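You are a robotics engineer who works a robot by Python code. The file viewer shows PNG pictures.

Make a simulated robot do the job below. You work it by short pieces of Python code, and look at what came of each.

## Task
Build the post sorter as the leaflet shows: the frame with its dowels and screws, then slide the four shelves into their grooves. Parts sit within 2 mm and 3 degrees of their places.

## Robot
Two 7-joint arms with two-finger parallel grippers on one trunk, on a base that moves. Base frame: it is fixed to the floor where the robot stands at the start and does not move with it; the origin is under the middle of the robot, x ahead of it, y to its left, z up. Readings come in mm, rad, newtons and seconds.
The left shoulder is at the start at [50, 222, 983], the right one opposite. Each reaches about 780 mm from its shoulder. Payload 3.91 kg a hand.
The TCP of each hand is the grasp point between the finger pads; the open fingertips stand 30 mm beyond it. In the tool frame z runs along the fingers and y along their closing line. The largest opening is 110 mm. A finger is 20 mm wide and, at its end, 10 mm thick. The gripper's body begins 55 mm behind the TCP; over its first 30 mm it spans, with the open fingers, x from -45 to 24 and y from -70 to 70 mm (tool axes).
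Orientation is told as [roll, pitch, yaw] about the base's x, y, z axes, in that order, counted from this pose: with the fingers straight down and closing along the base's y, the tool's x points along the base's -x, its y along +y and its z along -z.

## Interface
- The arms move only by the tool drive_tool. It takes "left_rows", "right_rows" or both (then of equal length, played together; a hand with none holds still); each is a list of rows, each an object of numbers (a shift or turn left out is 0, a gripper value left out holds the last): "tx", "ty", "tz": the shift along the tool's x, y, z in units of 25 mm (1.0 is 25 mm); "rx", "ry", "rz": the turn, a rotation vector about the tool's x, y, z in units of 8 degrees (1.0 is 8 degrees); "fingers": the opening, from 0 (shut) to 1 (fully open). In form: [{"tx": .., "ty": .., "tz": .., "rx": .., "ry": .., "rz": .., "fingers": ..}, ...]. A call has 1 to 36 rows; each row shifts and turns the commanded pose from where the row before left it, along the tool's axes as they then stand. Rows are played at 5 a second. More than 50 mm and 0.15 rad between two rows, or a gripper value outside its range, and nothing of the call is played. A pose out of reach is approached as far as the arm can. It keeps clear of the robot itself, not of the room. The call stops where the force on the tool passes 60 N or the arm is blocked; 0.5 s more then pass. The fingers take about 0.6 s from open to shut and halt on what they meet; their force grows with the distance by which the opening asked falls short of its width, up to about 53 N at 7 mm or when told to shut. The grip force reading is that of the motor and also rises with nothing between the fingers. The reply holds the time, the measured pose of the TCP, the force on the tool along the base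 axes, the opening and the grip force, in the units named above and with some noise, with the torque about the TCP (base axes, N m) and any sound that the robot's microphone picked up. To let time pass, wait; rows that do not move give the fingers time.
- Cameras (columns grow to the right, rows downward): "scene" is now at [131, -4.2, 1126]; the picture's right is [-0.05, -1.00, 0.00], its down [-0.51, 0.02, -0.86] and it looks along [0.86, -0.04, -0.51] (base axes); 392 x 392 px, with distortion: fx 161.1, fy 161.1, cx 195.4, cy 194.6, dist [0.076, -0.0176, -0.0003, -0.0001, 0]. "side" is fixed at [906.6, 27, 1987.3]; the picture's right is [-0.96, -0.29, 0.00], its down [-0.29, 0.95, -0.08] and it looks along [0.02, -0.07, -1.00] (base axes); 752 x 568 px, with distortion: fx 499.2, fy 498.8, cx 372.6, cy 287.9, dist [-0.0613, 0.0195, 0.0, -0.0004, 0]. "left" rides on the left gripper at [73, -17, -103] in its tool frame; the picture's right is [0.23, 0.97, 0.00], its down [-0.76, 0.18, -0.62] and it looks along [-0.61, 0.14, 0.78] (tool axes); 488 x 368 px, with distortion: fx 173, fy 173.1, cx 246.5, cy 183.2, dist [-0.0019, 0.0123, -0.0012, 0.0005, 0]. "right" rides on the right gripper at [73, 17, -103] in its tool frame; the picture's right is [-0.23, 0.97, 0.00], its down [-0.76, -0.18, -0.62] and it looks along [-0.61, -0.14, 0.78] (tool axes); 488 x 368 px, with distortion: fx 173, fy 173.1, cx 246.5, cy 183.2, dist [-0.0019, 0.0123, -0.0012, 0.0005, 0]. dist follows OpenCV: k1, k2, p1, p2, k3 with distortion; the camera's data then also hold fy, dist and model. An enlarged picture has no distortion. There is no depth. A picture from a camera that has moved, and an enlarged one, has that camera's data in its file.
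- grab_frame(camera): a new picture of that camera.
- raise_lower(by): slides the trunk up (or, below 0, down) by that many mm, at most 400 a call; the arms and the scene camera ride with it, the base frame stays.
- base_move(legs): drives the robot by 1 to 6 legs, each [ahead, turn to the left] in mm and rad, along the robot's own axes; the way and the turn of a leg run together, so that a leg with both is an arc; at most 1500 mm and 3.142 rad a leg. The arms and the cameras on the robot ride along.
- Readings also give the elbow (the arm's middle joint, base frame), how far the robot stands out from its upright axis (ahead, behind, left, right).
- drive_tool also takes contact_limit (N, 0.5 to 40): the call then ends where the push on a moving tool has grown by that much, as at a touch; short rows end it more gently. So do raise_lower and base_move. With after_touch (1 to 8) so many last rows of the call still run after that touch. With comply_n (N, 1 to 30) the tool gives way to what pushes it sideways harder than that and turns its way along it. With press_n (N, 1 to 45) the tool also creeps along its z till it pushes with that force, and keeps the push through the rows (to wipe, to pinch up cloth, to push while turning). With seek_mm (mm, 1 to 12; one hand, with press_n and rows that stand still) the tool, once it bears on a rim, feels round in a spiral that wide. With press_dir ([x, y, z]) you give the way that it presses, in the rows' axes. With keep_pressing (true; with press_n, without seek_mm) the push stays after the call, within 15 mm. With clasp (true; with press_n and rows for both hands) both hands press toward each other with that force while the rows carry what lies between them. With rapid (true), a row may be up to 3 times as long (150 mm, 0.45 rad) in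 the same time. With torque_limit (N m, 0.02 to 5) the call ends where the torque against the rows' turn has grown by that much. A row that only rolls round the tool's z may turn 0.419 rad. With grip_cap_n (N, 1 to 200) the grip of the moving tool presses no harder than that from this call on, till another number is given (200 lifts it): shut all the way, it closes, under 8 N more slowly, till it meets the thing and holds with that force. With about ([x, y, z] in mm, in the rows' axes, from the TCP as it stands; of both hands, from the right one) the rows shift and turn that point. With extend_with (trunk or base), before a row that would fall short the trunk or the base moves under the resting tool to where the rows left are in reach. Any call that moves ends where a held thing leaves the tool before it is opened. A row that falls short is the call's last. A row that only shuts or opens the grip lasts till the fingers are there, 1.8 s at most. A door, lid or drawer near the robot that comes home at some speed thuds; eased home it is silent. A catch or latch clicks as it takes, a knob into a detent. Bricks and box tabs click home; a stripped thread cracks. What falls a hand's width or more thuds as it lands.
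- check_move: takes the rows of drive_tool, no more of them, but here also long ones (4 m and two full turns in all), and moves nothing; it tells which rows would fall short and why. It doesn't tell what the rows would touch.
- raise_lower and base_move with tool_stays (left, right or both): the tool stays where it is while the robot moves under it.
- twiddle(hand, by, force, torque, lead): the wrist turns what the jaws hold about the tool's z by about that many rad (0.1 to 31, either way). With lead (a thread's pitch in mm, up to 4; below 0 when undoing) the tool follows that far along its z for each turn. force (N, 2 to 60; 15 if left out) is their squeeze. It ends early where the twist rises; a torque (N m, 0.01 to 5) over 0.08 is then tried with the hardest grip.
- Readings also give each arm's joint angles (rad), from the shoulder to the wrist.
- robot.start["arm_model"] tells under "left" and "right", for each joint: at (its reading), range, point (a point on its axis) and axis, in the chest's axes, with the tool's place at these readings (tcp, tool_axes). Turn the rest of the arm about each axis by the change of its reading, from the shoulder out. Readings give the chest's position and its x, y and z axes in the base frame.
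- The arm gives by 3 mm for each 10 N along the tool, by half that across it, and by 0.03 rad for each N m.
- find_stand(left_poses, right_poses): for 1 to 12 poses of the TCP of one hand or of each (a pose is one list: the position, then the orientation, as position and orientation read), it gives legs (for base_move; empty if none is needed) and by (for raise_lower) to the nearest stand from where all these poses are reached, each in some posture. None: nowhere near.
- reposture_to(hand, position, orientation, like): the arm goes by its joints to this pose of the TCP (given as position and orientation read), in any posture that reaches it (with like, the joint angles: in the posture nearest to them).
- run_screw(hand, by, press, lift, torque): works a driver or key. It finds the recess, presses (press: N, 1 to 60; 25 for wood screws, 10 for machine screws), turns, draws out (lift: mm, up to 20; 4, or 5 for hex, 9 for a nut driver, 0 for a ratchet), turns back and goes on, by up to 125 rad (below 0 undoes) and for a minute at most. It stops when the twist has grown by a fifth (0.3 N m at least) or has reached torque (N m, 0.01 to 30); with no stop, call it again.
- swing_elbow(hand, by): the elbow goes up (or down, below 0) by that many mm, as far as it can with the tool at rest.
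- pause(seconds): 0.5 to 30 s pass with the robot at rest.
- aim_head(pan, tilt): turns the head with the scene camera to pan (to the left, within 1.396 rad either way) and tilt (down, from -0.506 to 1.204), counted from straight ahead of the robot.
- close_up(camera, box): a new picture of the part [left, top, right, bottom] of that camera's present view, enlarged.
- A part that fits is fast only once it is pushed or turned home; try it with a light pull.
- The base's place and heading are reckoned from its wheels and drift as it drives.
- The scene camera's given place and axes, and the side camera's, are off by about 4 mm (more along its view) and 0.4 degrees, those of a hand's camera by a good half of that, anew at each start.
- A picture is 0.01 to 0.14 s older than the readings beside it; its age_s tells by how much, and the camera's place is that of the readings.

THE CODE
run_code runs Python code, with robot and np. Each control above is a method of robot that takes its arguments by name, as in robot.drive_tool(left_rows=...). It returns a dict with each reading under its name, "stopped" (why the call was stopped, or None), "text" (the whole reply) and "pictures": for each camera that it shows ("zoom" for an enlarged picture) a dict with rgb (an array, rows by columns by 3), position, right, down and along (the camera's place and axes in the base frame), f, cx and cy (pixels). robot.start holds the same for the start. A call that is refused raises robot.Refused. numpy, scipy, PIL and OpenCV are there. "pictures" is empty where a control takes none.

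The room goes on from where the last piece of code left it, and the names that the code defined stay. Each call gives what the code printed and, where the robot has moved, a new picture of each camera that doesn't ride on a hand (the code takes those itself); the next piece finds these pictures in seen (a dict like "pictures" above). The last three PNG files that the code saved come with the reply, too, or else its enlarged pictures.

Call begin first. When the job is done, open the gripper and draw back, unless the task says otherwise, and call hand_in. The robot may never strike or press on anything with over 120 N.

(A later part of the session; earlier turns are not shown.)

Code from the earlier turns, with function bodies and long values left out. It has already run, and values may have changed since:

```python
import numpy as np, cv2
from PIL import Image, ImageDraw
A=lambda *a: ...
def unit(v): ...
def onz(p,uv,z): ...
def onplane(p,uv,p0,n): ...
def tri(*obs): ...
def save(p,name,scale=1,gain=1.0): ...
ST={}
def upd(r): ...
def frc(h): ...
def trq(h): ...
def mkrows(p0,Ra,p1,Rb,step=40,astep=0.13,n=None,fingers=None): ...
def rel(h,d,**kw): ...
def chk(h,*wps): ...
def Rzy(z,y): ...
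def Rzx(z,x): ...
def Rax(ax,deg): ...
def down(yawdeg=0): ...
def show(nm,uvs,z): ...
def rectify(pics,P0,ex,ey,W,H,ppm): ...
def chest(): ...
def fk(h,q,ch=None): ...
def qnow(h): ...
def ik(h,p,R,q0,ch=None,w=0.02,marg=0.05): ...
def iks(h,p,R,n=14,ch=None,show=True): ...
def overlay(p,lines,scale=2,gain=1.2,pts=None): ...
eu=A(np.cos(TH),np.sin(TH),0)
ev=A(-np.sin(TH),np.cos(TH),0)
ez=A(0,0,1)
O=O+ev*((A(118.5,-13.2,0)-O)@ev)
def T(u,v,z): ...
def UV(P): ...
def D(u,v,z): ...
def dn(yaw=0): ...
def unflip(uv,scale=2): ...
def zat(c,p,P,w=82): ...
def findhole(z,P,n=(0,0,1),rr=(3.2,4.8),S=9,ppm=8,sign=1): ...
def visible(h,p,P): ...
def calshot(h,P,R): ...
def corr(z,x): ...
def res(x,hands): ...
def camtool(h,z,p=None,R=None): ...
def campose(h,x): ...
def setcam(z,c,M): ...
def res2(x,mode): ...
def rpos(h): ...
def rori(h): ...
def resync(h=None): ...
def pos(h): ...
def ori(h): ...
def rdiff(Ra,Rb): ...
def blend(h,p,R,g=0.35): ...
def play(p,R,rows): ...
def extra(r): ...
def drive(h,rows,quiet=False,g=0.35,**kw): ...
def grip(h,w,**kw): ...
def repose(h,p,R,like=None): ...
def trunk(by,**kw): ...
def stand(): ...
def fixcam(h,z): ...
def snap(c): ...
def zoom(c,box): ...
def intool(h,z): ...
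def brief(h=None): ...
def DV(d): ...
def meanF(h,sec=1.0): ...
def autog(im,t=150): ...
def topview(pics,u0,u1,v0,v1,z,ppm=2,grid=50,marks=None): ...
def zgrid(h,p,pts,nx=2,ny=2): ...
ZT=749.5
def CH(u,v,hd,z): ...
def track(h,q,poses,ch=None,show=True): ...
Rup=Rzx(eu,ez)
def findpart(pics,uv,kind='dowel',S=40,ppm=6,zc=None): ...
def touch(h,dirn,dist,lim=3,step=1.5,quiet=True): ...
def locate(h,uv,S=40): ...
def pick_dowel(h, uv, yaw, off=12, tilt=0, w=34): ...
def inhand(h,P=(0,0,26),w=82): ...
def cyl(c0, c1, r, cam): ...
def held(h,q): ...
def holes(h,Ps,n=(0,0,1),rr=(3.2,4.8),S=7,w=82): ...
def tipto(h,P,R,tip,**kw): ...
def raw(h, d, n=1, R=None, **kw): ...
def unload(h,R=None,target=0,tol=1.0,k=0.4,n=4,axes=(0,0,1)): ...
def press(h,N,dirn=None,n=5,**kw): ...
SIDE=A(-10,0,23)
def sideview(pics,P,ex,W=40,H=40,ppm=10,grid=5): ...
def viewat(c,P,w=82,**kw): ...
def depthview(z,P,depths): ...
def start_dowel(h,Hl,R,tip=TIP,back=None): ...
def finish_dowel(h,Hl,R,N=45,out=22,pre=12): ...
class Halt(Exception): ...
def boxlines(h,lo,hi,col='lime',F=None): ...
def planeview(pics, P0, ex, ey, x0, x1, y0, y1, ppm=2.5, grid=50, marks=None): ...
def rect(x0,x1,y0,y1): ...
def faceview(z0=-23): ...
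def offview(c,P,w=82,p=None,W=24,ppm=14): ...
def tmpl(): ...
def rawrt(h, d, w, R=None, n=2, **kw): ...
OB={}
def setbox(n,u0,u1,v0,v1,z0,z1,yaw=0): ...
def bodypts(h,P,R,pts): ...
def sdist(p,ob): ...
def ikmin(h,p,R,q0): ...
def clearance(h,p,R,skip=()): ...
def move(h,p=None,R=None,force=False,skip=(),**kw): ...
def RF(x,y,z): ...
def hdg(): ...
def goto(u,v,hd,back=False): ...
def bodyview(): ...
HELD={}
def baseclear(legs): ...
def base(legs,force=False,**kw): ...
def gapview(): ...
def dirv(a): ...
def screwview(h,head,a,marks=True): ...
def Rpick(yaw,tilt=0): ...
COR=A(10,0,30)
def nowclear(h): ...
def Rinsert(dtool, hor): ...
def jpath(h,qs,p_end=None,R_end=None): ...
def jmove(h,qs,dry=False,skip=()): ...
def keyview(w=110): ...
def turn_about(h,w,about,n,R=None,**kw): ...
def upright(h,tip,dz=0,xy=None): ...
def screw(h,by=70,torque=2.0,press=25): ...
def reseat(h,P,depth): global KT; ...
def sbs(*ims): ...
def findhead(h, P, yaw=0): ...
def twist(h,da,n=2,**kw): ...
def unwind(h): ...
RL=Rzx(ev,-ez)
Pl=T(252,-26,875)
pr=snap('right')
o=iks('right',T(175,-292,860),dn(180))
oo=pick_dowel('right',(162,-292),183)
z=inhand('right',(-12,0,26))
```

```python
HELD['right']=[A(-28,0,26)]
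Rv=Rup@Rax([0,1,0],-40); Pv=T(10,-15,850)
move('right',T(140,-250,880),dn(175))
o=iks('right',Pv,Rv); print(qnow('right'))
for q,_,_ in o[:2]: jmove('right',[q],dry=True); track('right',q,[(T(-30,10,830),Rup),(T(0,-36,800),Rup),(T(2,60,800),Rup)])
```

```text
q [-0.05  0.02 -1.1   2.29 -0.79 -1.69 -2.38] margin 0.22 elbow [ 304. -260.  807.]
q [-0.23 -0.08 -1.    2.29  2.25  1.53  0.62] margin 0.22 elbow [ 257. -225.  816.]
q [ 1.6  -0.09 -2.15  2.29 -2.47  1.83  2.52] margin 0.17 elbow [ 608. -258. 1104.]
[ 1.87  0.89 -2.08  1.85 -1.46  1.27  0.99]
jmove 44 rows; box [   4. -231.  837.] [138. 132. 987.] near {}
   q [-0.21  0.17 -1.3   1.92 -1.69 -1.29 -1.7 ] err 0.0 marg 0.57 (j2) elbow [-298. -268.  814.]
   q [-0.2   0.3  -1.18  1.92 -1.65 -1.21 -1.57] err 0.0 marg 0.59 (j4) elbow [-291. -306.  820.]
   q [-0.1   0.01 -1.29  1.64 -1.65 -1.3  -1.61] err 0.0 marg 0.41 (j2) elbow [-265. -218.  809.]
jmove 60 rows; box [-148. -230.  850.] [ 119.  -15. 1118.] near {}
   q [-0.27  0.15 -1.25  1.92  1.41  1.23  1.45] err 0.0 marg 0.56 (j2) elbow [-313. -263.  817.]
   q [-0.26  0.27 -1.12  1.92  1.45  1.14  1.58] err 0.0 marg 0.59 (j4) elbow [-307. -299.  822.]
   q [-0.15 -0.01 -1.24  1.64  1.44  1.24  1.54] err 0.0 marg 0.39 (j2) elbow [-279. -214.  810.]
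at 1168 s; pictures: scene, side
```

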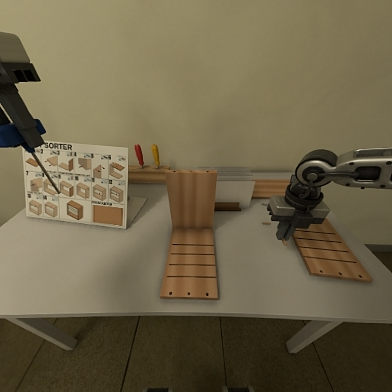

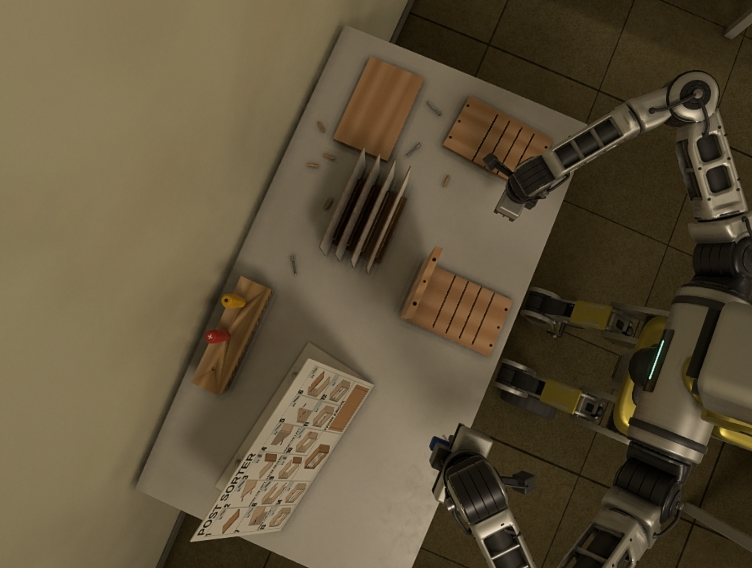

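```python
base([[-90,0]]); stand()
Rh=Rzx(dirv(25),ez); Rv=Rh@Rax([0,1,0],-40); Pv=T(15,0,850)
o=iks('right',Pv,Rv); print(qnow('right'))
for q,_,_ in o[:3]: jmove('right',[q],dry=True); track('right',q,[(T(-30,0,830),Rh),(T(0,-48,795),Rh),(T(2,50,795),Rh)])
```

```text
stand uv [-383.  -15. 1105.] heading 0.4
q [ 1.    0.46 -1.56  2.18  0.18 -1.39 -1.84] margin 0.34 elbow [ 439. -401.  957.]
q [-0.16 -0.35 -0.51  2.18 -0.29 -1.29  2.95] margin 0.05 elbow [ 203. -149.  830.]
q [ 1.61  0.29 -2.13  2.18 -2.81  1.23  1.91] margin 0.05 elbow [ 501. -363. 1107.]
[ 1.87  0.9  -2.08  1.85 -1.46  1.26  0.99]
jmove 31 rows; box [  14. -234.  850.] [ 56.  54. 957.] near {}
   q [ 0.38  0.52 -1.51  2.03 -1.17 -1.07 -1.54] err 0.0 marg 0.48 (j4) elbow [-229. -367.  857.]
   q [ 0.23  0.62 -1.28  1.93 -1.32 -0.83 -1.35] err 0.0 marg 0.58 (j4) elbow [-266. -394.  860.]
   q [ 0.23  0.29 -1.28  1.75 -1.3  -0.84 -1.53] err 0.0 marg 0.69 (j2) elbow [-259. -304.  824.]
jmove 57 rows; box [ -91. -223.  850.] [  61.  161. 1095.] near {}
   q [-0.53 -0.11 -0.49  2.03  0.81 -0.05  2.  ] err 0.0 marg 0.29 (j2) elbow [-467. -196.  843.]
   q [-0.28  0.29 -0.63  1.93  1.52  0.26  1.68] err 0.0 marg 0.58 (j4) elbow [-395. -310.  823.]
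   q [ 0.01  0.19 -1.02  1.75  1.7   0.6   1.54] err 0.0 marg 0.59 (j2) elbow [-318. -278.  810.]
jmove 13 rows; box [  15. -246.  841.] [ 71.   0. 872.] near {}
   q [ 1.77 -0.35 -2.52  2.19 -2.81  1.92  2.72] err 46.7 marg 0.05 (j2) elbow [ -59. -122. 1145.]
   q [ 1.71 -0.35 -2.52  2.13 -2.81  1.92  2.69] err 90.9 marg 0.05 (j5) elbow [ -57. -122. 1129.]
   q [ 1.71 -0.35 -2.49  1.97 -2.81  1.72  2.61] err 53.6 marg 0.05 (j2) elbow [ -57. -121. 1129.]
at 1170 s; pictures: scene, side
```

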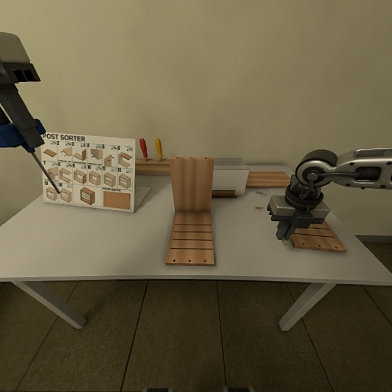

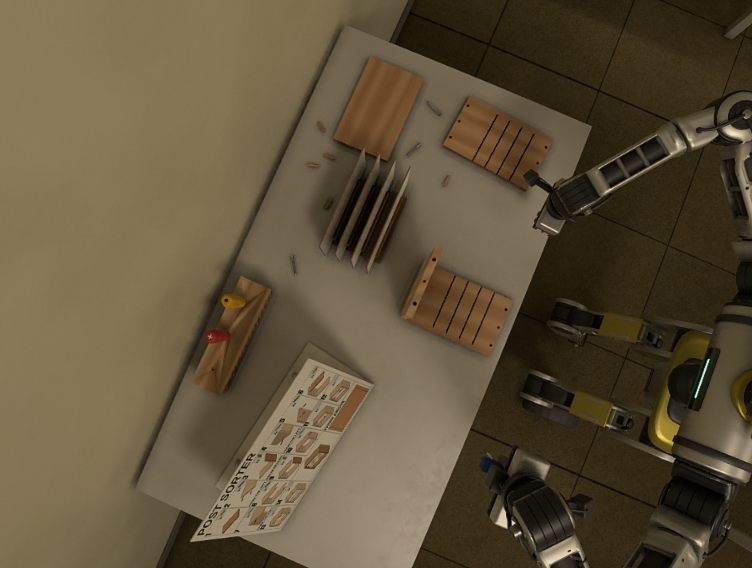

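```python
QV=o[0][0]; jmove('right',[QV])
def hole2(h,P,R,rr=(3.2,4.8),up=30,show='a.png'):
    sg=R[:,1]*(-26 if h=='right' else 26); Rv=R@Rax([0,1,0],-40)
    move(h,P+sg+ez*72-R[:,2]*10,Rv); upd(robot.pause(seconds=0.5)); Y1,im1,ob1=holes(h,[P],rr=rr,S=9)
    move(h,Y1[0]+sg+ez*(up+14)-R[:,2]*40,R); upd(robot.pause(seconds=0.5)); Y2,im2,ob2=holes(h,Y1,rr=rr)
    X,e=tri(ob1[0],ob2[0]); print(UV(X),e); save(np.hstack([im1,im2]),show); return X,e
Hl,e=hole2('right',T(28,60,765.5),Rh); brief('right')
```

```text
jmove 31 rows; box [  14. -234.  850.] [ 56.  54. 957.] near {}
 -> [ 1.78  0.17 -2.29  2.17  0.35 -1.16 -1.02] wanted [ 1.    0.46 -1.56  2.18  0.18 -1.39 -1.84]
  !err right [-2.94  1.27  3.2 ] 0.004
  hole [ 29.39  59.11 765.5 ] r 3.86 sc 0.99
  hole [ 29.19  59.58 765.5 ] r 3.86 sc 1.00
[ 29.27  59.33 765.54] [0.25, 0.25]
Traceback (most recent call last):
  File "code115", line 8, in <module>
    Hl,e=hole2('right',T(28,60,765.5),Rh); brief('right')
         ~~~~~^^^^^^^^^^^^^^^^^^^^^^^^^^^
  File "code115", line 7, in hole2
    X,e=tri(ob1[0],ob2[0]); print(UV(X),e); save(np.hstack([im1,im2]),show); return X,e
                                                 ~~~~~~~~~^^^^^^^^^^^
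ValueError: all the input array dimensions except for the concatenation axis must match exactly, but along dimension 0, the array at index 0 has size 240 and the array at index 1 has size 208
at 1180 s; pictures: scene, side, 1258_zoom.png, 1263_zoom.png
```

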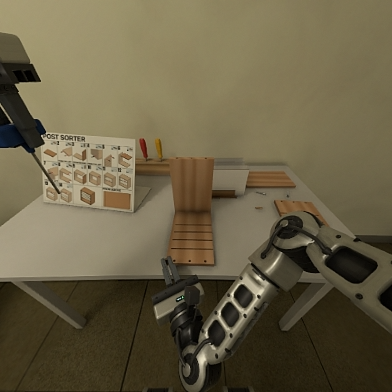

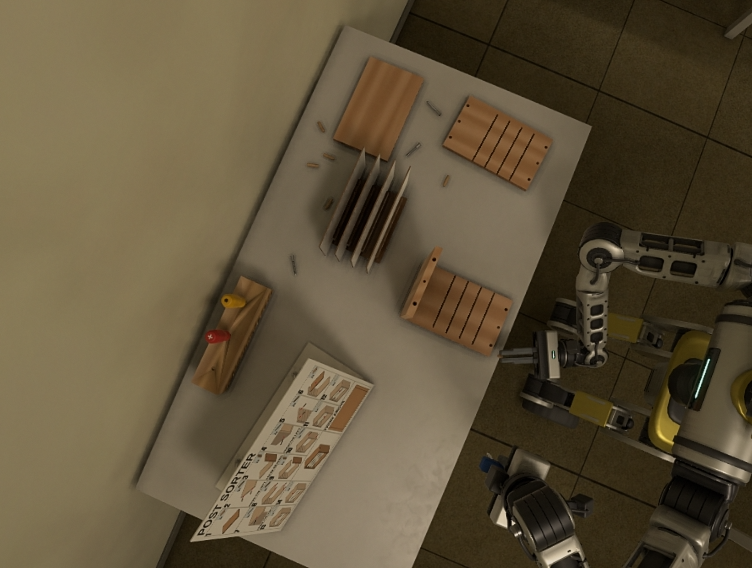

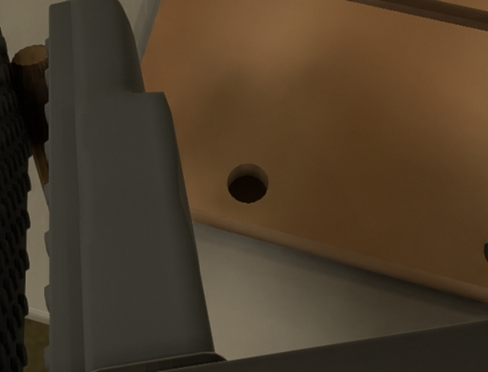

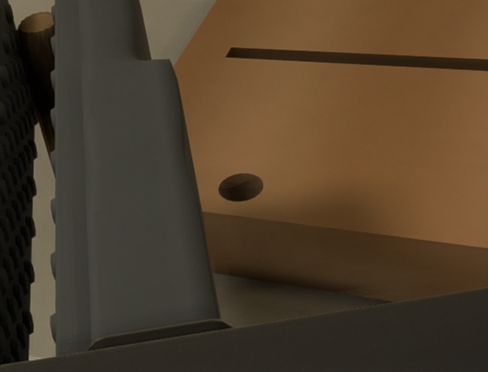

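```python
def hole2(h,P,R,rr=(3.2,4.8),up=30,show='a.png'):
    sg=R[:,1]*(-26 if h=='right' else 26); Rv=R@Rax([0,1,0],-40); sk=[k for k in OB if k.startswith('w_')]
    move(h,P+sg+ez*72-R[:,2]*10,Rv); upd(robot.pause(seconds=0.5)); Y1,im1,ob1=holes(h,[P],rr=rr,S=9)
    move(h,Y1[0]+sg+ez*(up+14)-R[:,2]*40,R); upd(robot.pause(seconds=0.5)); Y2,im2,ob2=holes(h,Y1,rr=rr)
    X,e=tri(ob1[0],ob2[0]); print(UV(X),e); save(sbs(im1,im2),show); return X,e
TIP=A(-26.5,0,26.3); Hl=T(29.3,59.3,765.5)
d=start_dowel('right',Hl,Rh,TIP)
sc=snap('scene'); save(zat('scene',sc,Hl,66),'a.png',1.2,1.3)
```

```text
depth 5.3 [ 0.69  0.22 -1.72]
at 1185 s; pictures: scene, side, a.png
```

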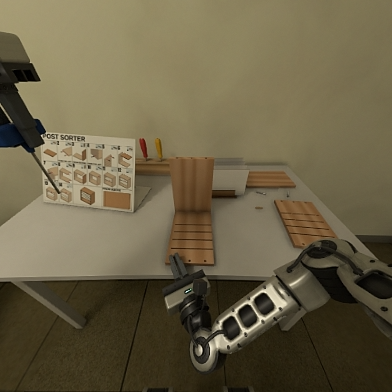

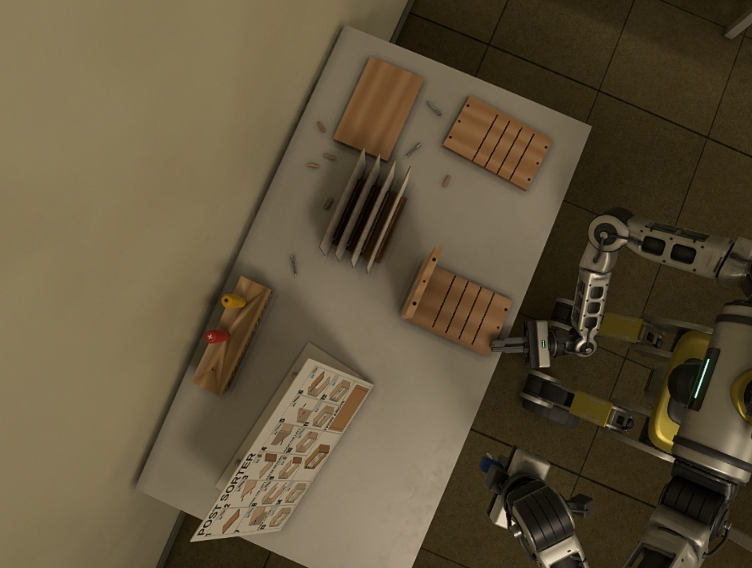

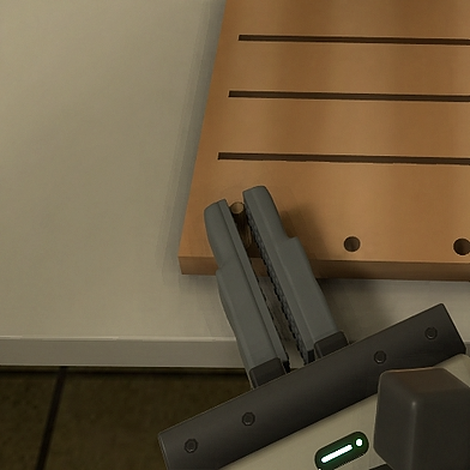

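```python
finish_dowel('right',Hl,Rh,N=35,out=22,pre=10); HELD['right']=[]
move('right',Hl-Rh[:,1]*26+ez*30-Rh[:,2]*60,Rh); upd(robot.pause(seconds=0.5))
save(viewat('right',Hl),'a.png')
```

```text
depth 9.1 [-2.64 -2.37 13.05]
  > stopped in row 2 (right hand): the held thing left the tool; the commanded pose is now the measured one []
top at 12.915949332808509
press [  9.8  51.5 761. ] F [-1.8 -3.1 13.6] None []
press [  9.8  51.6 761. ] F [-4.4 -8.1 34.6] None []
top at -14.343456386208914
at 1204 s; pictures: scene, side, a.png
```

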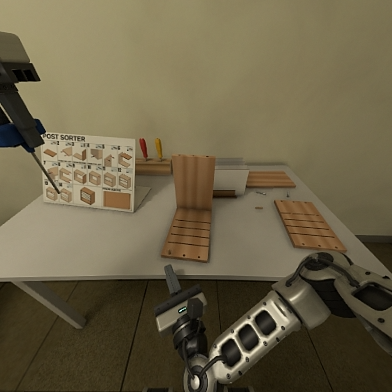

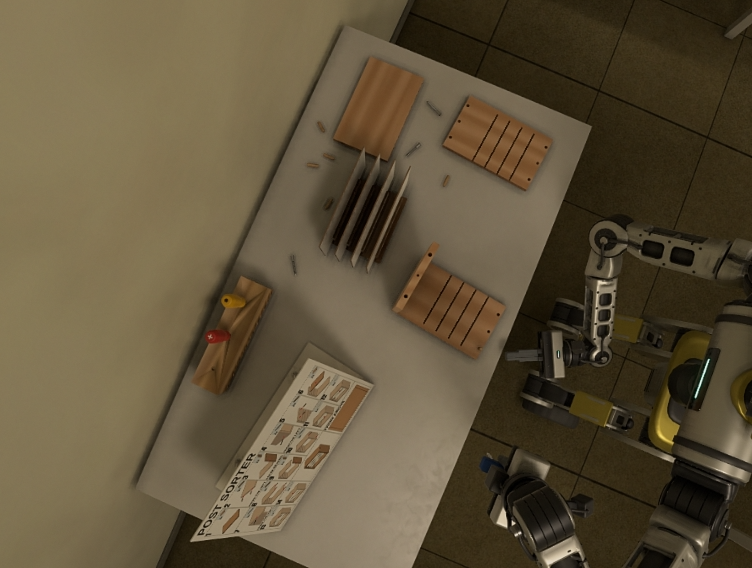

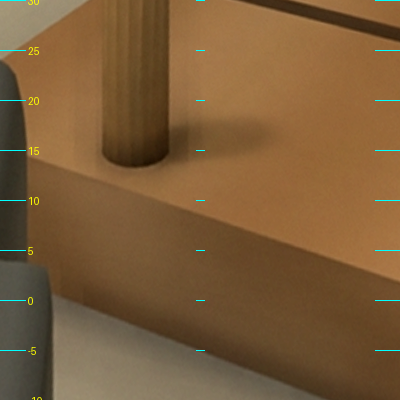

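```python
move('right',T(40,40,850),Rh@Rax([0,1,0],-35)); upd(robot.pause(seconds=0.5))
pr=snap('right'); zs=zgrid('right',pr,[T(u,v,765.5) for u in(0,110) for v in(-70,120)],2,1)
topview([pr]+zs,-20,130,-80,130,765.5,4.4,10).save('a.png')
```

```text
at 1206 s; pictures: scene, side, a.png
```

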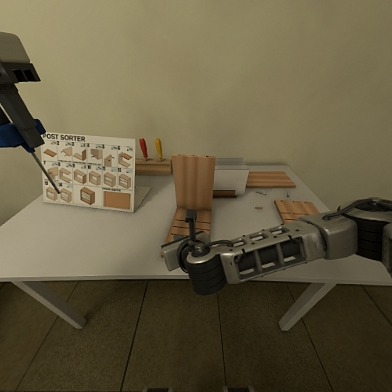

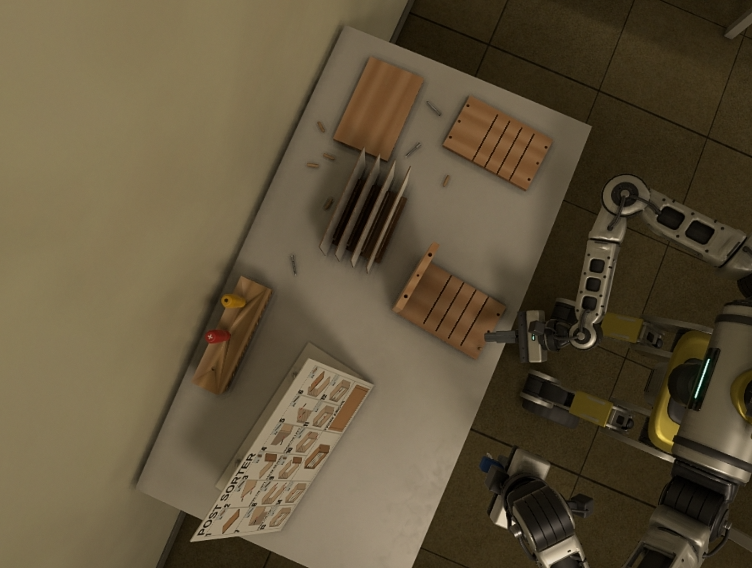

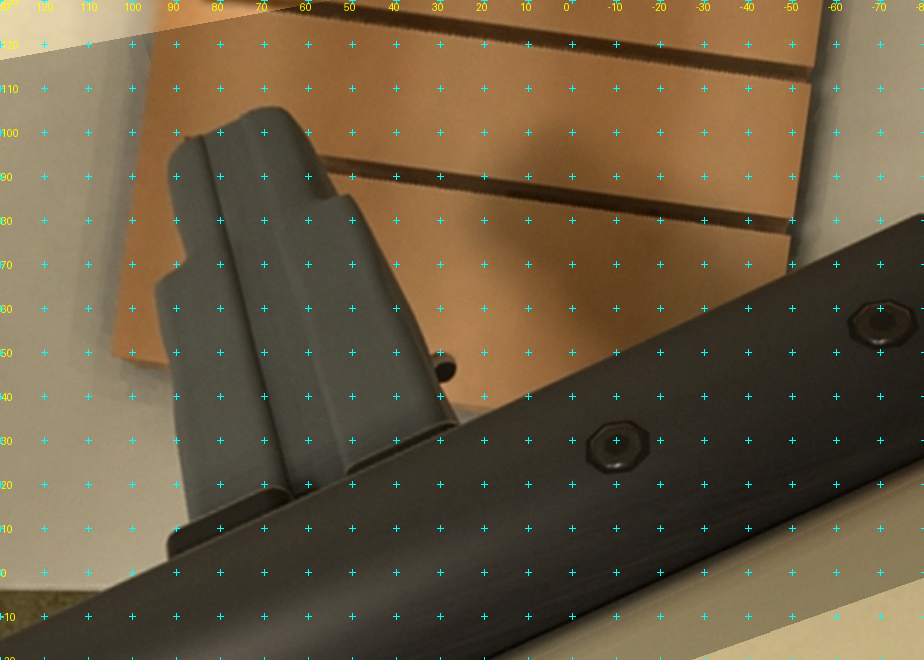

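```python
def press_home(h,P,R,N,out):
    if ST[h+'_grip_width']>1: grip(h,0,grip_cap_n=200); resync(h)
    tipto(h,P+ez*(out+7),R,SIDE,skip=[k for k in OB if k.startswith('w_')]); ok=touch(h,-ez,13,lim=3); t=held(h,SIDE)[2]-P[2]; print('top at',ok,t)
    if not ok or abs(t-out)>5: raise Halt('dowel top not felt')
    press(h,min(N,30),-R.T@ez,n=10); press(h,N,-R.T@ez,n=15); print('top at',held(h,SIDE)[2]-P[2])
    raw(h,ez*(10+N*0.75),5,R); resync(h)
Hl=T(52.6,76.9,765.5)
move('right',Hl+ez*50-Rh[:,2]*40,Rh)
press_home('right',Hl,Rh,35,21.5)
move('right',Hl-Rh[:,1]*30+ez*32-Rh[:,2]*60,Rh); upd(robot.pause(seconds=0.5))
save(viewat('right',Hl),'a.png')
```

```text
top at True 22.620416786532473
press [ 31.6  68.  793.3] F [-3.1 -3.  23.6] None []
press [ 31.8  67.9 793.1] F [-4.3 -4.7 34.8] None []
top at 18.99195311764572
at 1218 s; pictures: scene, side, a.png
```

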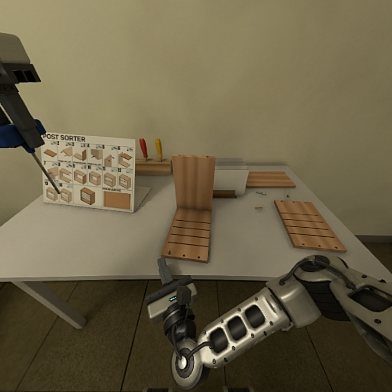

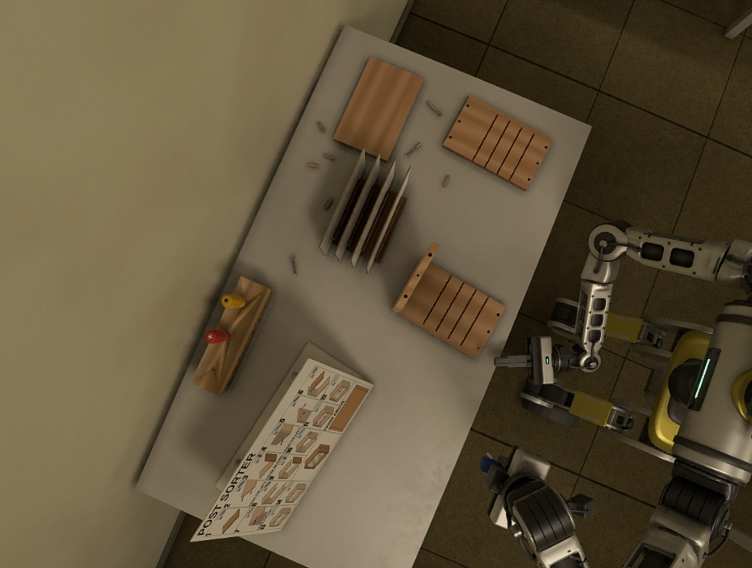

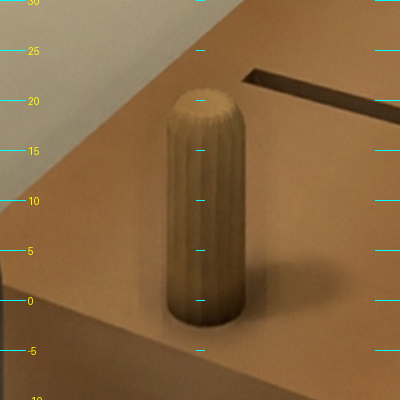

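```python
setbox('w_bot',250,290,-80,85,750,1006); setbox('w_side',30,290,-80,105,750,766); setbox('w_dw',45,60,70,85,750,786)
move('right',T(20,-60,880),Rh@Rax([0,1,0],-40)); move('right',T(60,-220,900),dn(-130)); 
base([[120,0]]); stand()
move('right',T(260,-270,880),dn(-95))
oo=pick_dowel('right',(284,-281),-90); oo.save('b.png')
z=inhand('right',(-12,0,26)); overlay(z,cyl((2,0,26.3),(-28,0,26.3),4,z['position']),scale=1,gain=1.8).transpose(Image.ROTATE_180).save('a.png'); brief('right')
```

```text
!err right [ 0.43  5.64 -1.8 ] 0.025
stand uv [-261.  -13. 1108.] heading 0.6
Traceback (most recent call last):
  File "code120", line 5, in <module>
    move('right',T(260,-270,880),dn(-95))
    ~~~~^^^^^^^^^^^^^^^^^^^^^^^^^^^^^^^^^
  File "code64", line 50, in move
    return _move(h,p,R,**kw)
  File "code47", line 11, in move
    if 'every row is in reach' not in t: raise Halt(h+' '+str(UV(p).round())+' '+t)
                                         ^^^^^^^^^^^^^^^^^^^^^^^^^^^^^^^^^^^^^^^^^^
Halt: right [ 260. -270.  880.] right hand would fall short: row 1, 2, 3, 4, 5 (row 1: joint 7 at its end (1 is at the shoulder); short by 20.0 mm and 0.122 rad; another posture of the arm reaches the last pose; with extend_with the robot looks for a place from which the rows are in reach)
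at 1223 s; pictures: scene, side
```

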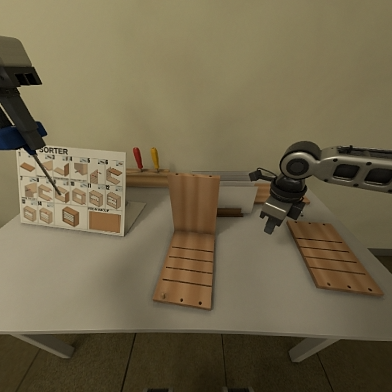

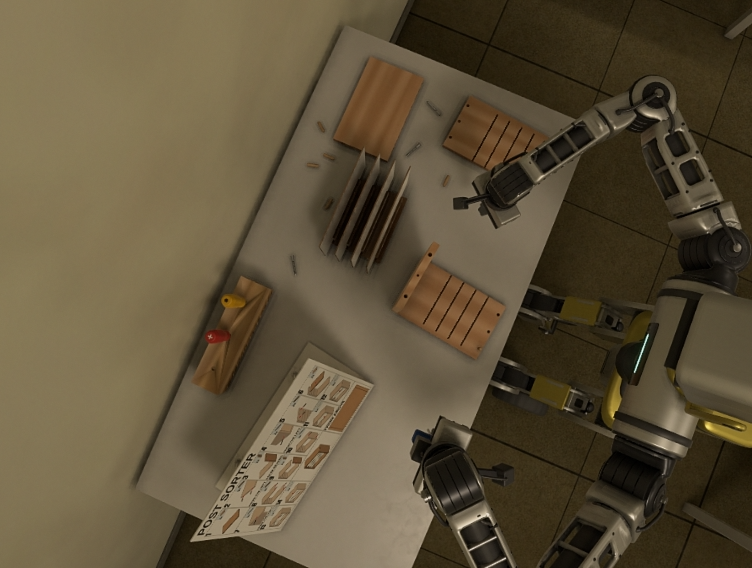

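```python
move('right',T(200,-250,890),dn(160)); move('right',T(260,-280,880),dn(90))
oo=pick_dowel('right',(284,-281),90); oo.save('b.png')
z=inhand('right',(-12,0,26)); overlay(z,cyl((2,0,26.3),(-28,0,26.3),4,z['position']),scale=1,gain=1.8).transpose(Image.ROTATE_180).save('a.png'); brief('right')
```

```text
dowel [ 281.81 -285.39] 87.87841798703359 (np.float64(32.3), np.float64(8.6))
dowel [ 281.31 -285.19] 87.87001179264668 (np.float64(33.2), np.float64(8.4))
touch True [ 279.43 -296.26  780.2 ]
w 6.1 F [-0.9 -0.2  0.1]
w 6.1
right uvz [ 278.7 -296.8  821.2] z-> [-0.003, 0.001, -1.0] F [ 0.2 -0.3 -0.3] T [0.02 0.03 0.  ] w 6.1 g 53.4 q [ 1.44  0.73 -1.68  1.22  1.55 -1.35 -1.02]
at 1234 s; pictures: scene, side, b.png, a.png
```

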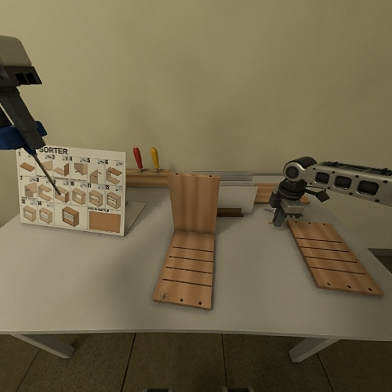

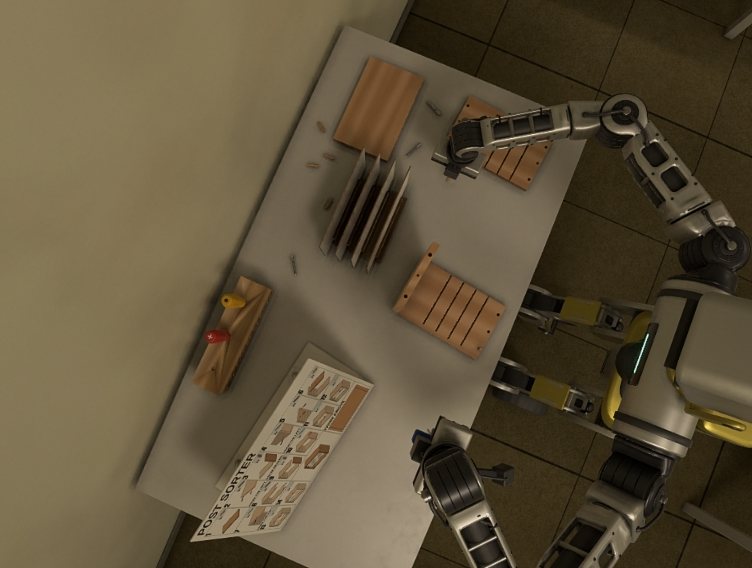

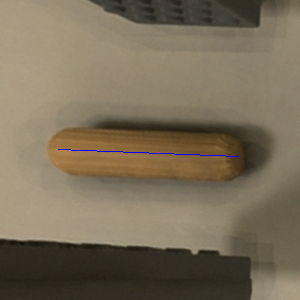

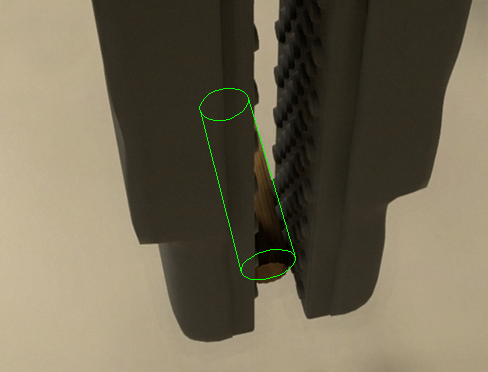

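```python
HELD['right']=[A(-28,0,26)]; TIP=A(-27.3,0,26.5)
move('right',T(200,-250,900),dn(110)); base([[-120,0]]); stand()
Rv=Rh@Rax([0,1,0],-40); q,e,ea,_=ik('right',T(15,-40,860),Rv,QV); print(q,e)
jmove('right',[q])
Hr,e=hole2('right',T(40.4,-18.3,765.5),Rh,show='b.png')
if max(e)>0.8 or abs(Hr[2]-765.5)>2.5: raise Halt('hole')
Hr[2]=765.5+0.5*(Hr[2]-765.5)
d=start_dowel('right',Hr,Rh,TIP)
sc=snap('scene'); save(zat('scene',sc,Hr,66),'a.png',1.2,1.3)
```

```text
stand uv [-381.  -15. 1110.] heading 0.4
[ 1.04  0.61 -1.58  2.27  0.2  -1.33 -1.83] 0.004586177289362721
jmove 18 rows; box [  15. -246.  834.] [ 77. -40. 890.] near {}
 -> [ 1.46  0.54 -1.99  2.27  0.26 -1.24 -1.46] wanted [ 1.04  0.61 -1.58  2.27  0.2  -1.33 -1.83]
  hole [ 38.29 -18.03 765.5 ] r 3.86 sc 1.00
  hole [ 37.2  -18.44 765.5 ] r 3.82 sc 1.00
[ 38.5  -17.94 764.37] [0.03, 0.03]
depth 4.0 [0.76 0.12 1.11]
at 1250 s; pictures: scene, side, b.png, a.png
```

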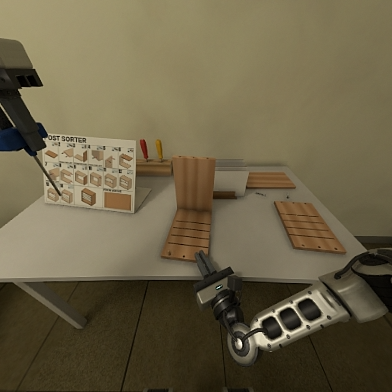

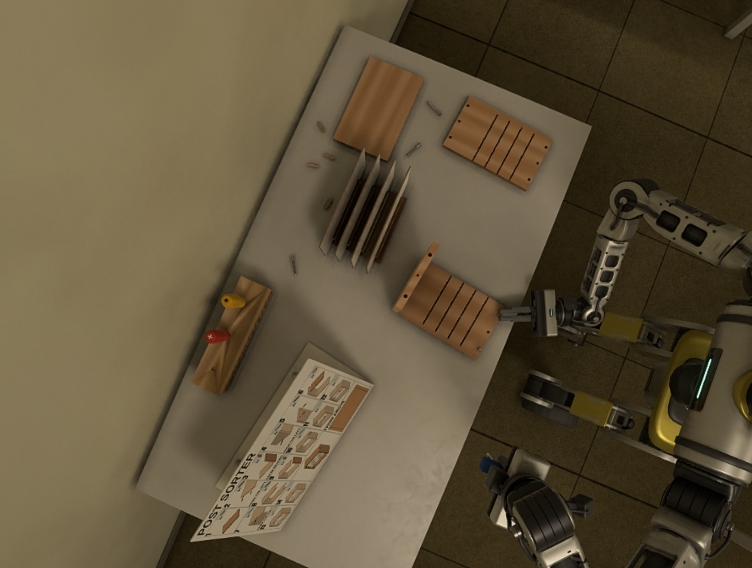

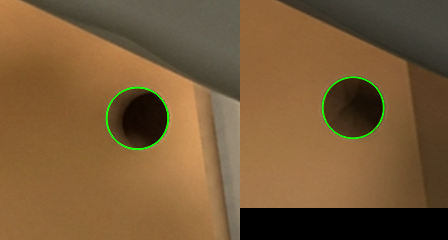

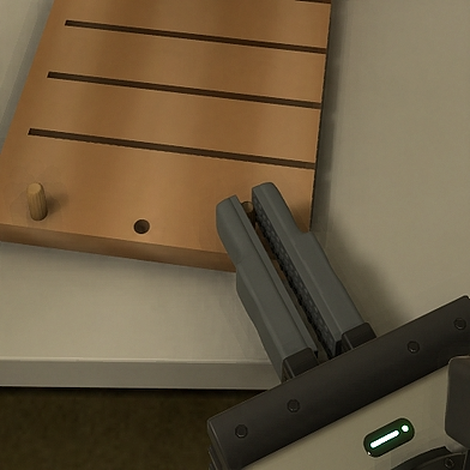

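```python
def push_release(h,Hl,R,pre=7):
    F=meanF(h,0.5); r=raw(h,D(F[0],F[1],0)*0.4-ez*pre,7,R); F=meanF(h,0.5); dep=Hl[2]-held(h,TIP)[2]; print('depth %.1f'%dep,F)
    if r['stopped'] or dep<5: raise Halt('not in')
    ax=held(h,(-14,0,TIP[2])); grip(h,24); HELD[h]=[]; upd(robot.pause(seconds=0.5)); resync(h); rel(h,ez*30,skip=[k for k in OB if k.startswith('w_')])
    return A(ax[0],ax[1],Hl[2]),30-dep
P,out=push_release('right',Hr,Rh); print(UV(P),out)
press_home('right',P,Rh,35,out+1)
move('right',Hr-Rh[:,1]*30+ez*32-Rh[:,2]*60,Rh); upd(robot.pause(seconds=0.5))
save(viewat('right',Hr),'a.png')
```

```text
depth 5.2 [-0.58 -1.54 11.08]
  !err right [-2.   -1.03 -4.7 ] 0.001
[ 40.8  -16.57 764.93] 24.76235402671614
top at True 23.144663329237005
press [ 20.9 -24.6 793.5] F [-2.3 -2.5 24. ] None []
press [ 21.7 -23.8 794. ] F [-1.3 -1.5 34.6] None []
top at 20.277146243043376
at 1267 s; pictures: scene, side, a.png
```

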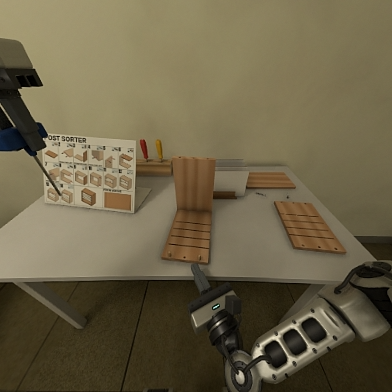

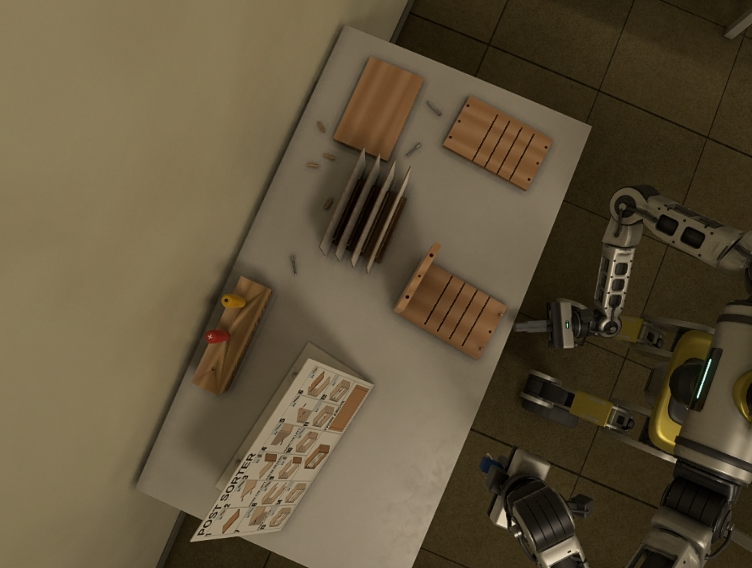

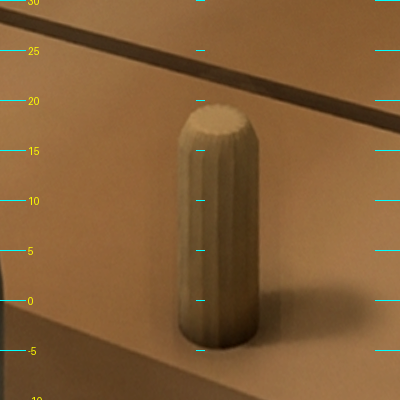

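```python
def statics():
    setbox('table',4,704,-570,730,720,749.5); setbox('rack',358,500,-243,14,750,905); setbox('block',575,650,155,390,750,830); setbox('wall',715,800,-2500,2000,0,2500)
    setbox('yellow',603,637,180,214,830,955); setbox('red',603,635,262,294,830,955); setbox('tableR',-1500,700,-2300,-1560,0,1200)
    a,b,c=T(476.4,645,1016),T(409,232.4,1021),T(263.5,254.5,759); _ex=unit(b-a);_ey=c-b;_ey=unit(_ey-_ex*(_ey@_ex)); OB['leaflet']=(a+_ex*210+_ey*150,np.array([_ex,_ey,np.cross(_ex,_ey)]).T,A(212,152,4))
    setbox('sideB',85,332,-512,-336,750,766)
def register(du,dv):
    # things were seen at (du,dv) from their mapped places
    global O
    O=O+eu*du+ev*dv; statics()
register(-9,0); OB.pop('w_dw')
setbox('w_bot',262,292,-78,82,750,1006); setbox('w_side',35,292,-78,105,750,787)
move('right',T(20,-80,880),Rh@Rax([0,1,0],-40)); move('right',T(40,-220,930),dn(160)); move('right',T(20,-260,1030),dn(60)); brief('right')
trunk(-80); stand()
print(baseclear([[0,-0.35],[210,0],[0,0.35+0.785]]))
```

```text
right uvz [  19.3 -259.1 1031.1] z-> [0.005, -0.003, -1.0] F [ 0.8 -0.3  0.4] T [-0.06 -0.02  0.  ] w 0.0 g 40.3 q [ 1.95  1.03 -1.67  1.98  1.84 -1.71 -0.08]
stand uv [-374.  -14. 1032.] heading 0.4
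{('leftheld', 'w_bot'): -11, ('rightbody', 'w_bot'): -6, ('rightfinger', 'w_bot'): -24}
at 1276 s; pictures: scene, side
```

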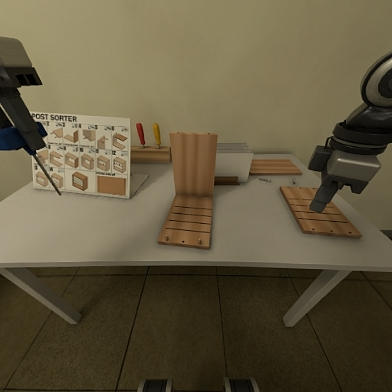

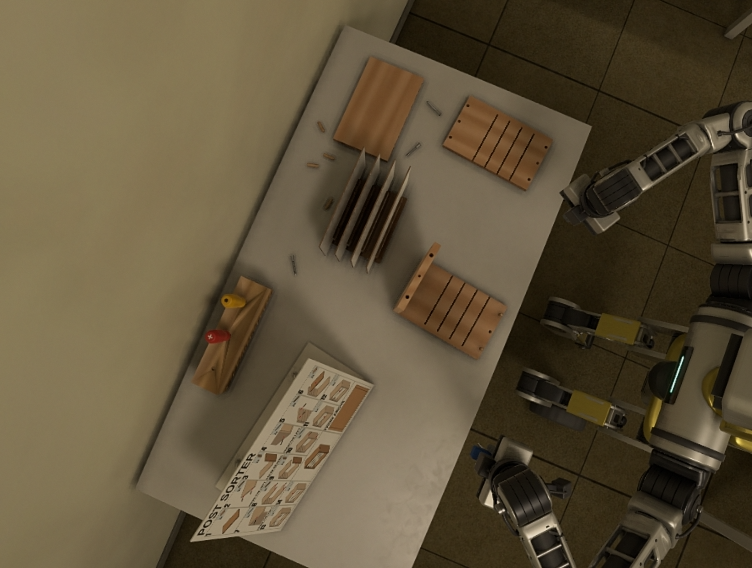

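```python
move('left',RF(300,270,1050),dn(0)); move('right',RF(210,-310,990),dn(30)); brief()
goto(-176,-95,45)
upd(robot.aim_head(pan=-0.9,tilt=0.45))
move('right',T(350,-260,1000),dn(30)); move('right',T(560,-240,990),Rax(ev,-10)@dn(20)); brief('right')
pr=snap('right'); zs=zgrid('right',pr,[T(u,v,754) for u in(510,680) for v in(-330,-80)],2,2)
topview([pr]+zs,440,720,-400,-60,753.5,2.6,50).save('a.png')
```

```text
left uvz [ -75.3  258.5 1049.7] z-> [-0.001, 0.005, -1.0] F [-0.1  0.3 -0.9] T [ 0.   -0.01 -0.01] w 21.5 g 49.0 q [ 2.44  1.16 -1.78  2.09  2.18 -1.91  0.99]
right uvz [-162.3 -320.3  989.1] z-> [-0.001, 0.003, -1.0] F [ 0.3 -0.9  0.1] T [-0.04 -0.01  0.  ] w 0.0 g 40.6 q [ 2.2   1.57 -1.46  2.46  2.2  -2.01  0.52]
BASE stopped in leg 3: the robot was blocked (the scanner: something stands in the base's way); the commanded pose is now the measured one []
stand uv [-176.  -98. 1032.] heading 38.9
right uvz [ 559.  -239.   990.2] z-> [0.176, 0.004, -0.984] F [-0.3 -0.2 -0.2] T [-0.02 -0.02 -0.01] w 0.0 g 40.4 q [-0.74  2.22  0.48  0.89  2.09 -1.44  0.04]
at 1296 s; pictures: scene, side, a.png
```

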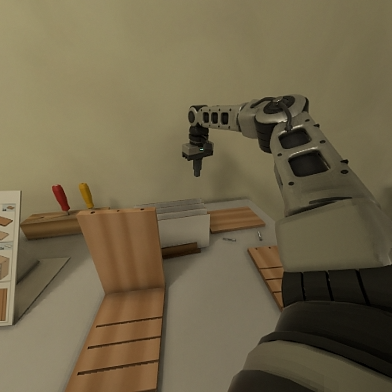

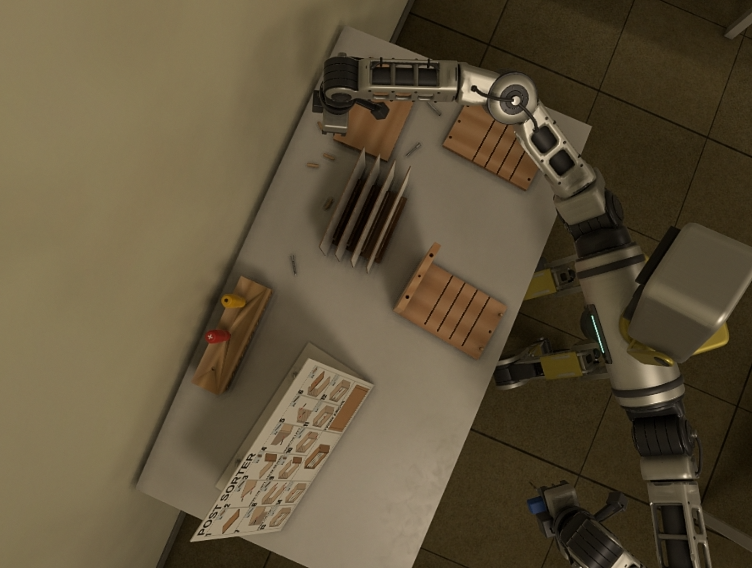

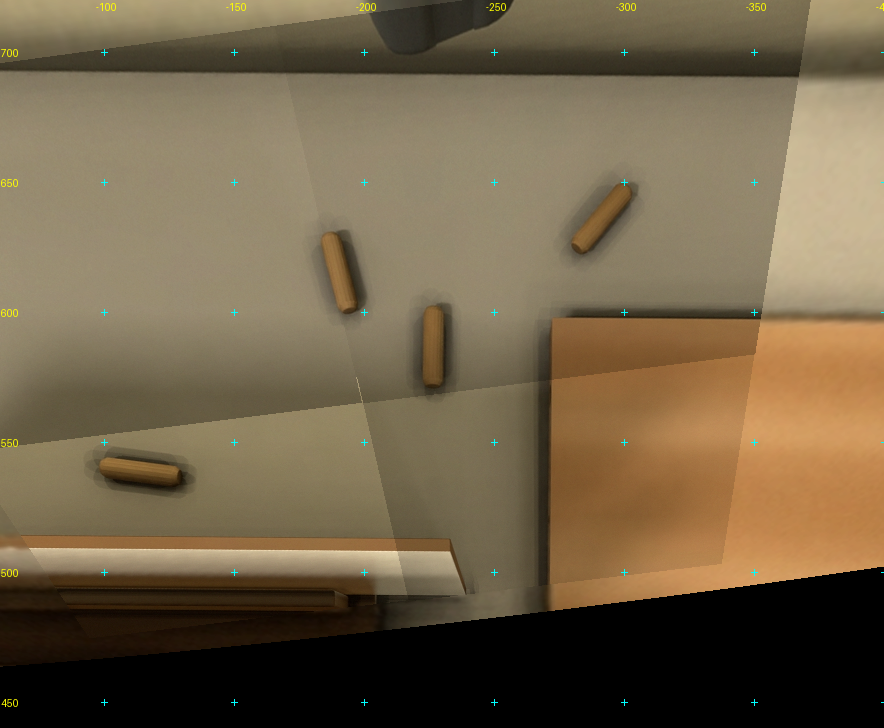

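```python
def statics2():
    setbox('table',4,692,-570,730,720,749.5); setbox('wall',700,800,-2500,2000,0,2500); setbox('rack',358,496,-239,14,750,901)
_st=statics
def statics(): _st(); statics2()
statics()
move('right',T(480,-450,980),dn(60),fingers=80/110); brief('right')
pr=snap('right'); topview([pr],330,700,-700,-220,765.5,1.8,50).save('a.png'); print(UV(pr['position']))
```

```text
right uvz [ 480.5 -447.5  980.4] z-> [0.002, 0.003, -1.0] F [ 0.4 -0.6  0.7] T [ 0.01  0.01 -0.02] w 80.0 g 0.0 q [-0.08  1.77  0.26  0.93  1.63 -1.83 -0.96]
[ 427.24 -502.56 1082.74]
at 1297 s; pictures: scene, side, a.png
```

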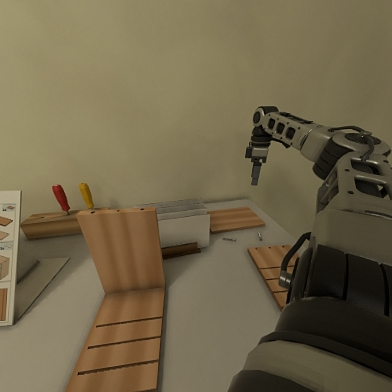

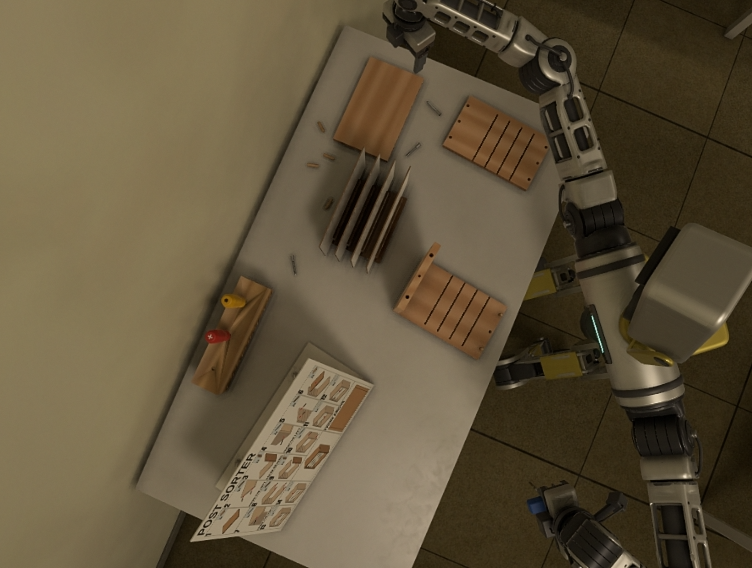

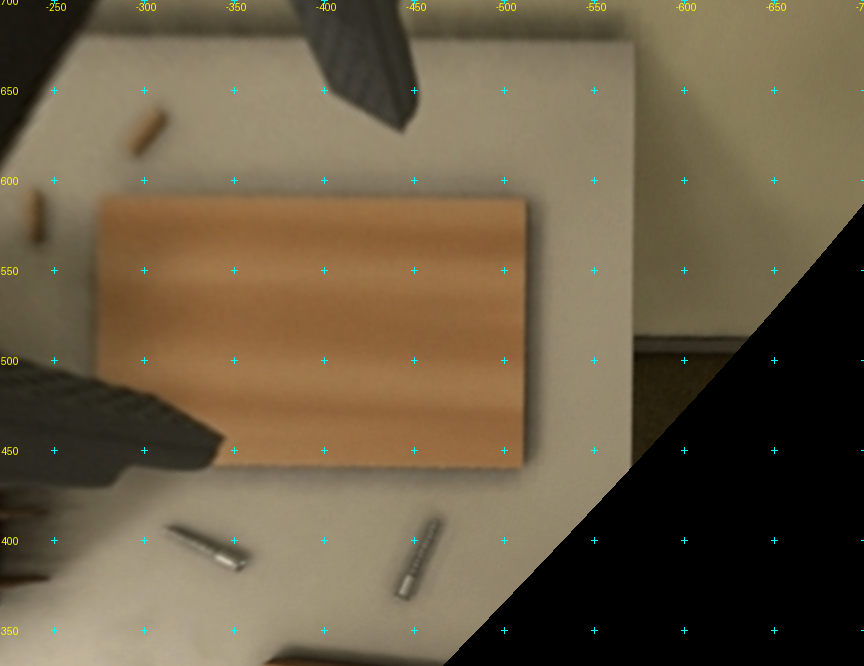

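```python
R=Rpick(90,12); c0=T(516,-265,ZT+4)
tipto('right',c0+D(0,-30,150),R,COR); tipto('right',c0+ez*40,R,COR,step=20); print(nowclear('right'))
tipto('right',c0,R,COR,step=8,contact_limit=4,skip=('rack',)); brief('right')
tipto('right',c0-ev*60,R,COR,step=6,skip=('rack',)); brief('right')
tipto('right',c0-ev*152,R,COR,step=8); brief('right')
tipto('right',c0-ev*144,R,COR); tipto('right',c0-ev*144+ez*60,R,COR); move('right',T(480,-500,980),dn(75))
pr=snap('right'); topview([pr],330,700,-700,-220,765.5,1.5,50).save('a.png')
```

```text
near: right [ 516. -261.  825.] {('body', 'rack'): 1}
{('wrist', 'rack'): 37, ('body', 'rack'): 1}
right uvz [ 517.1 -260.8  784.7] z-> [-0.0, 0.211, -0.977] F [-0.3  0.4  0.1] T [-0.04  0.02  0.01] w 80.0 g 0.0 q [-1.07  1.95  0.52  1.07  2.26 -1.1  -1.3 ]
right uvz [ 515.7 -321.1  786. ] z-> [-0.001, 0.212, -0.977] F [0.4 0.9 0.6] T [ 0.01  0.03 -0.07] w 80.0 g 0.1 q [-0.99  1.88  0.4   0.99  2.31 -1.15 -1.46]
right uvz [ 517.  -414.7  782.9] z-> [-0.003, 0.204, -0.979] F [ 0.4 -0.6  0.6] T [ 0.01 -0.02  0.02] w 80.0 g 0.1 q [-1.11  1.82  0.44  0.72  2.4  -1.27 -1.73]
at 1312 s; pictures: scene, side, a.png
```

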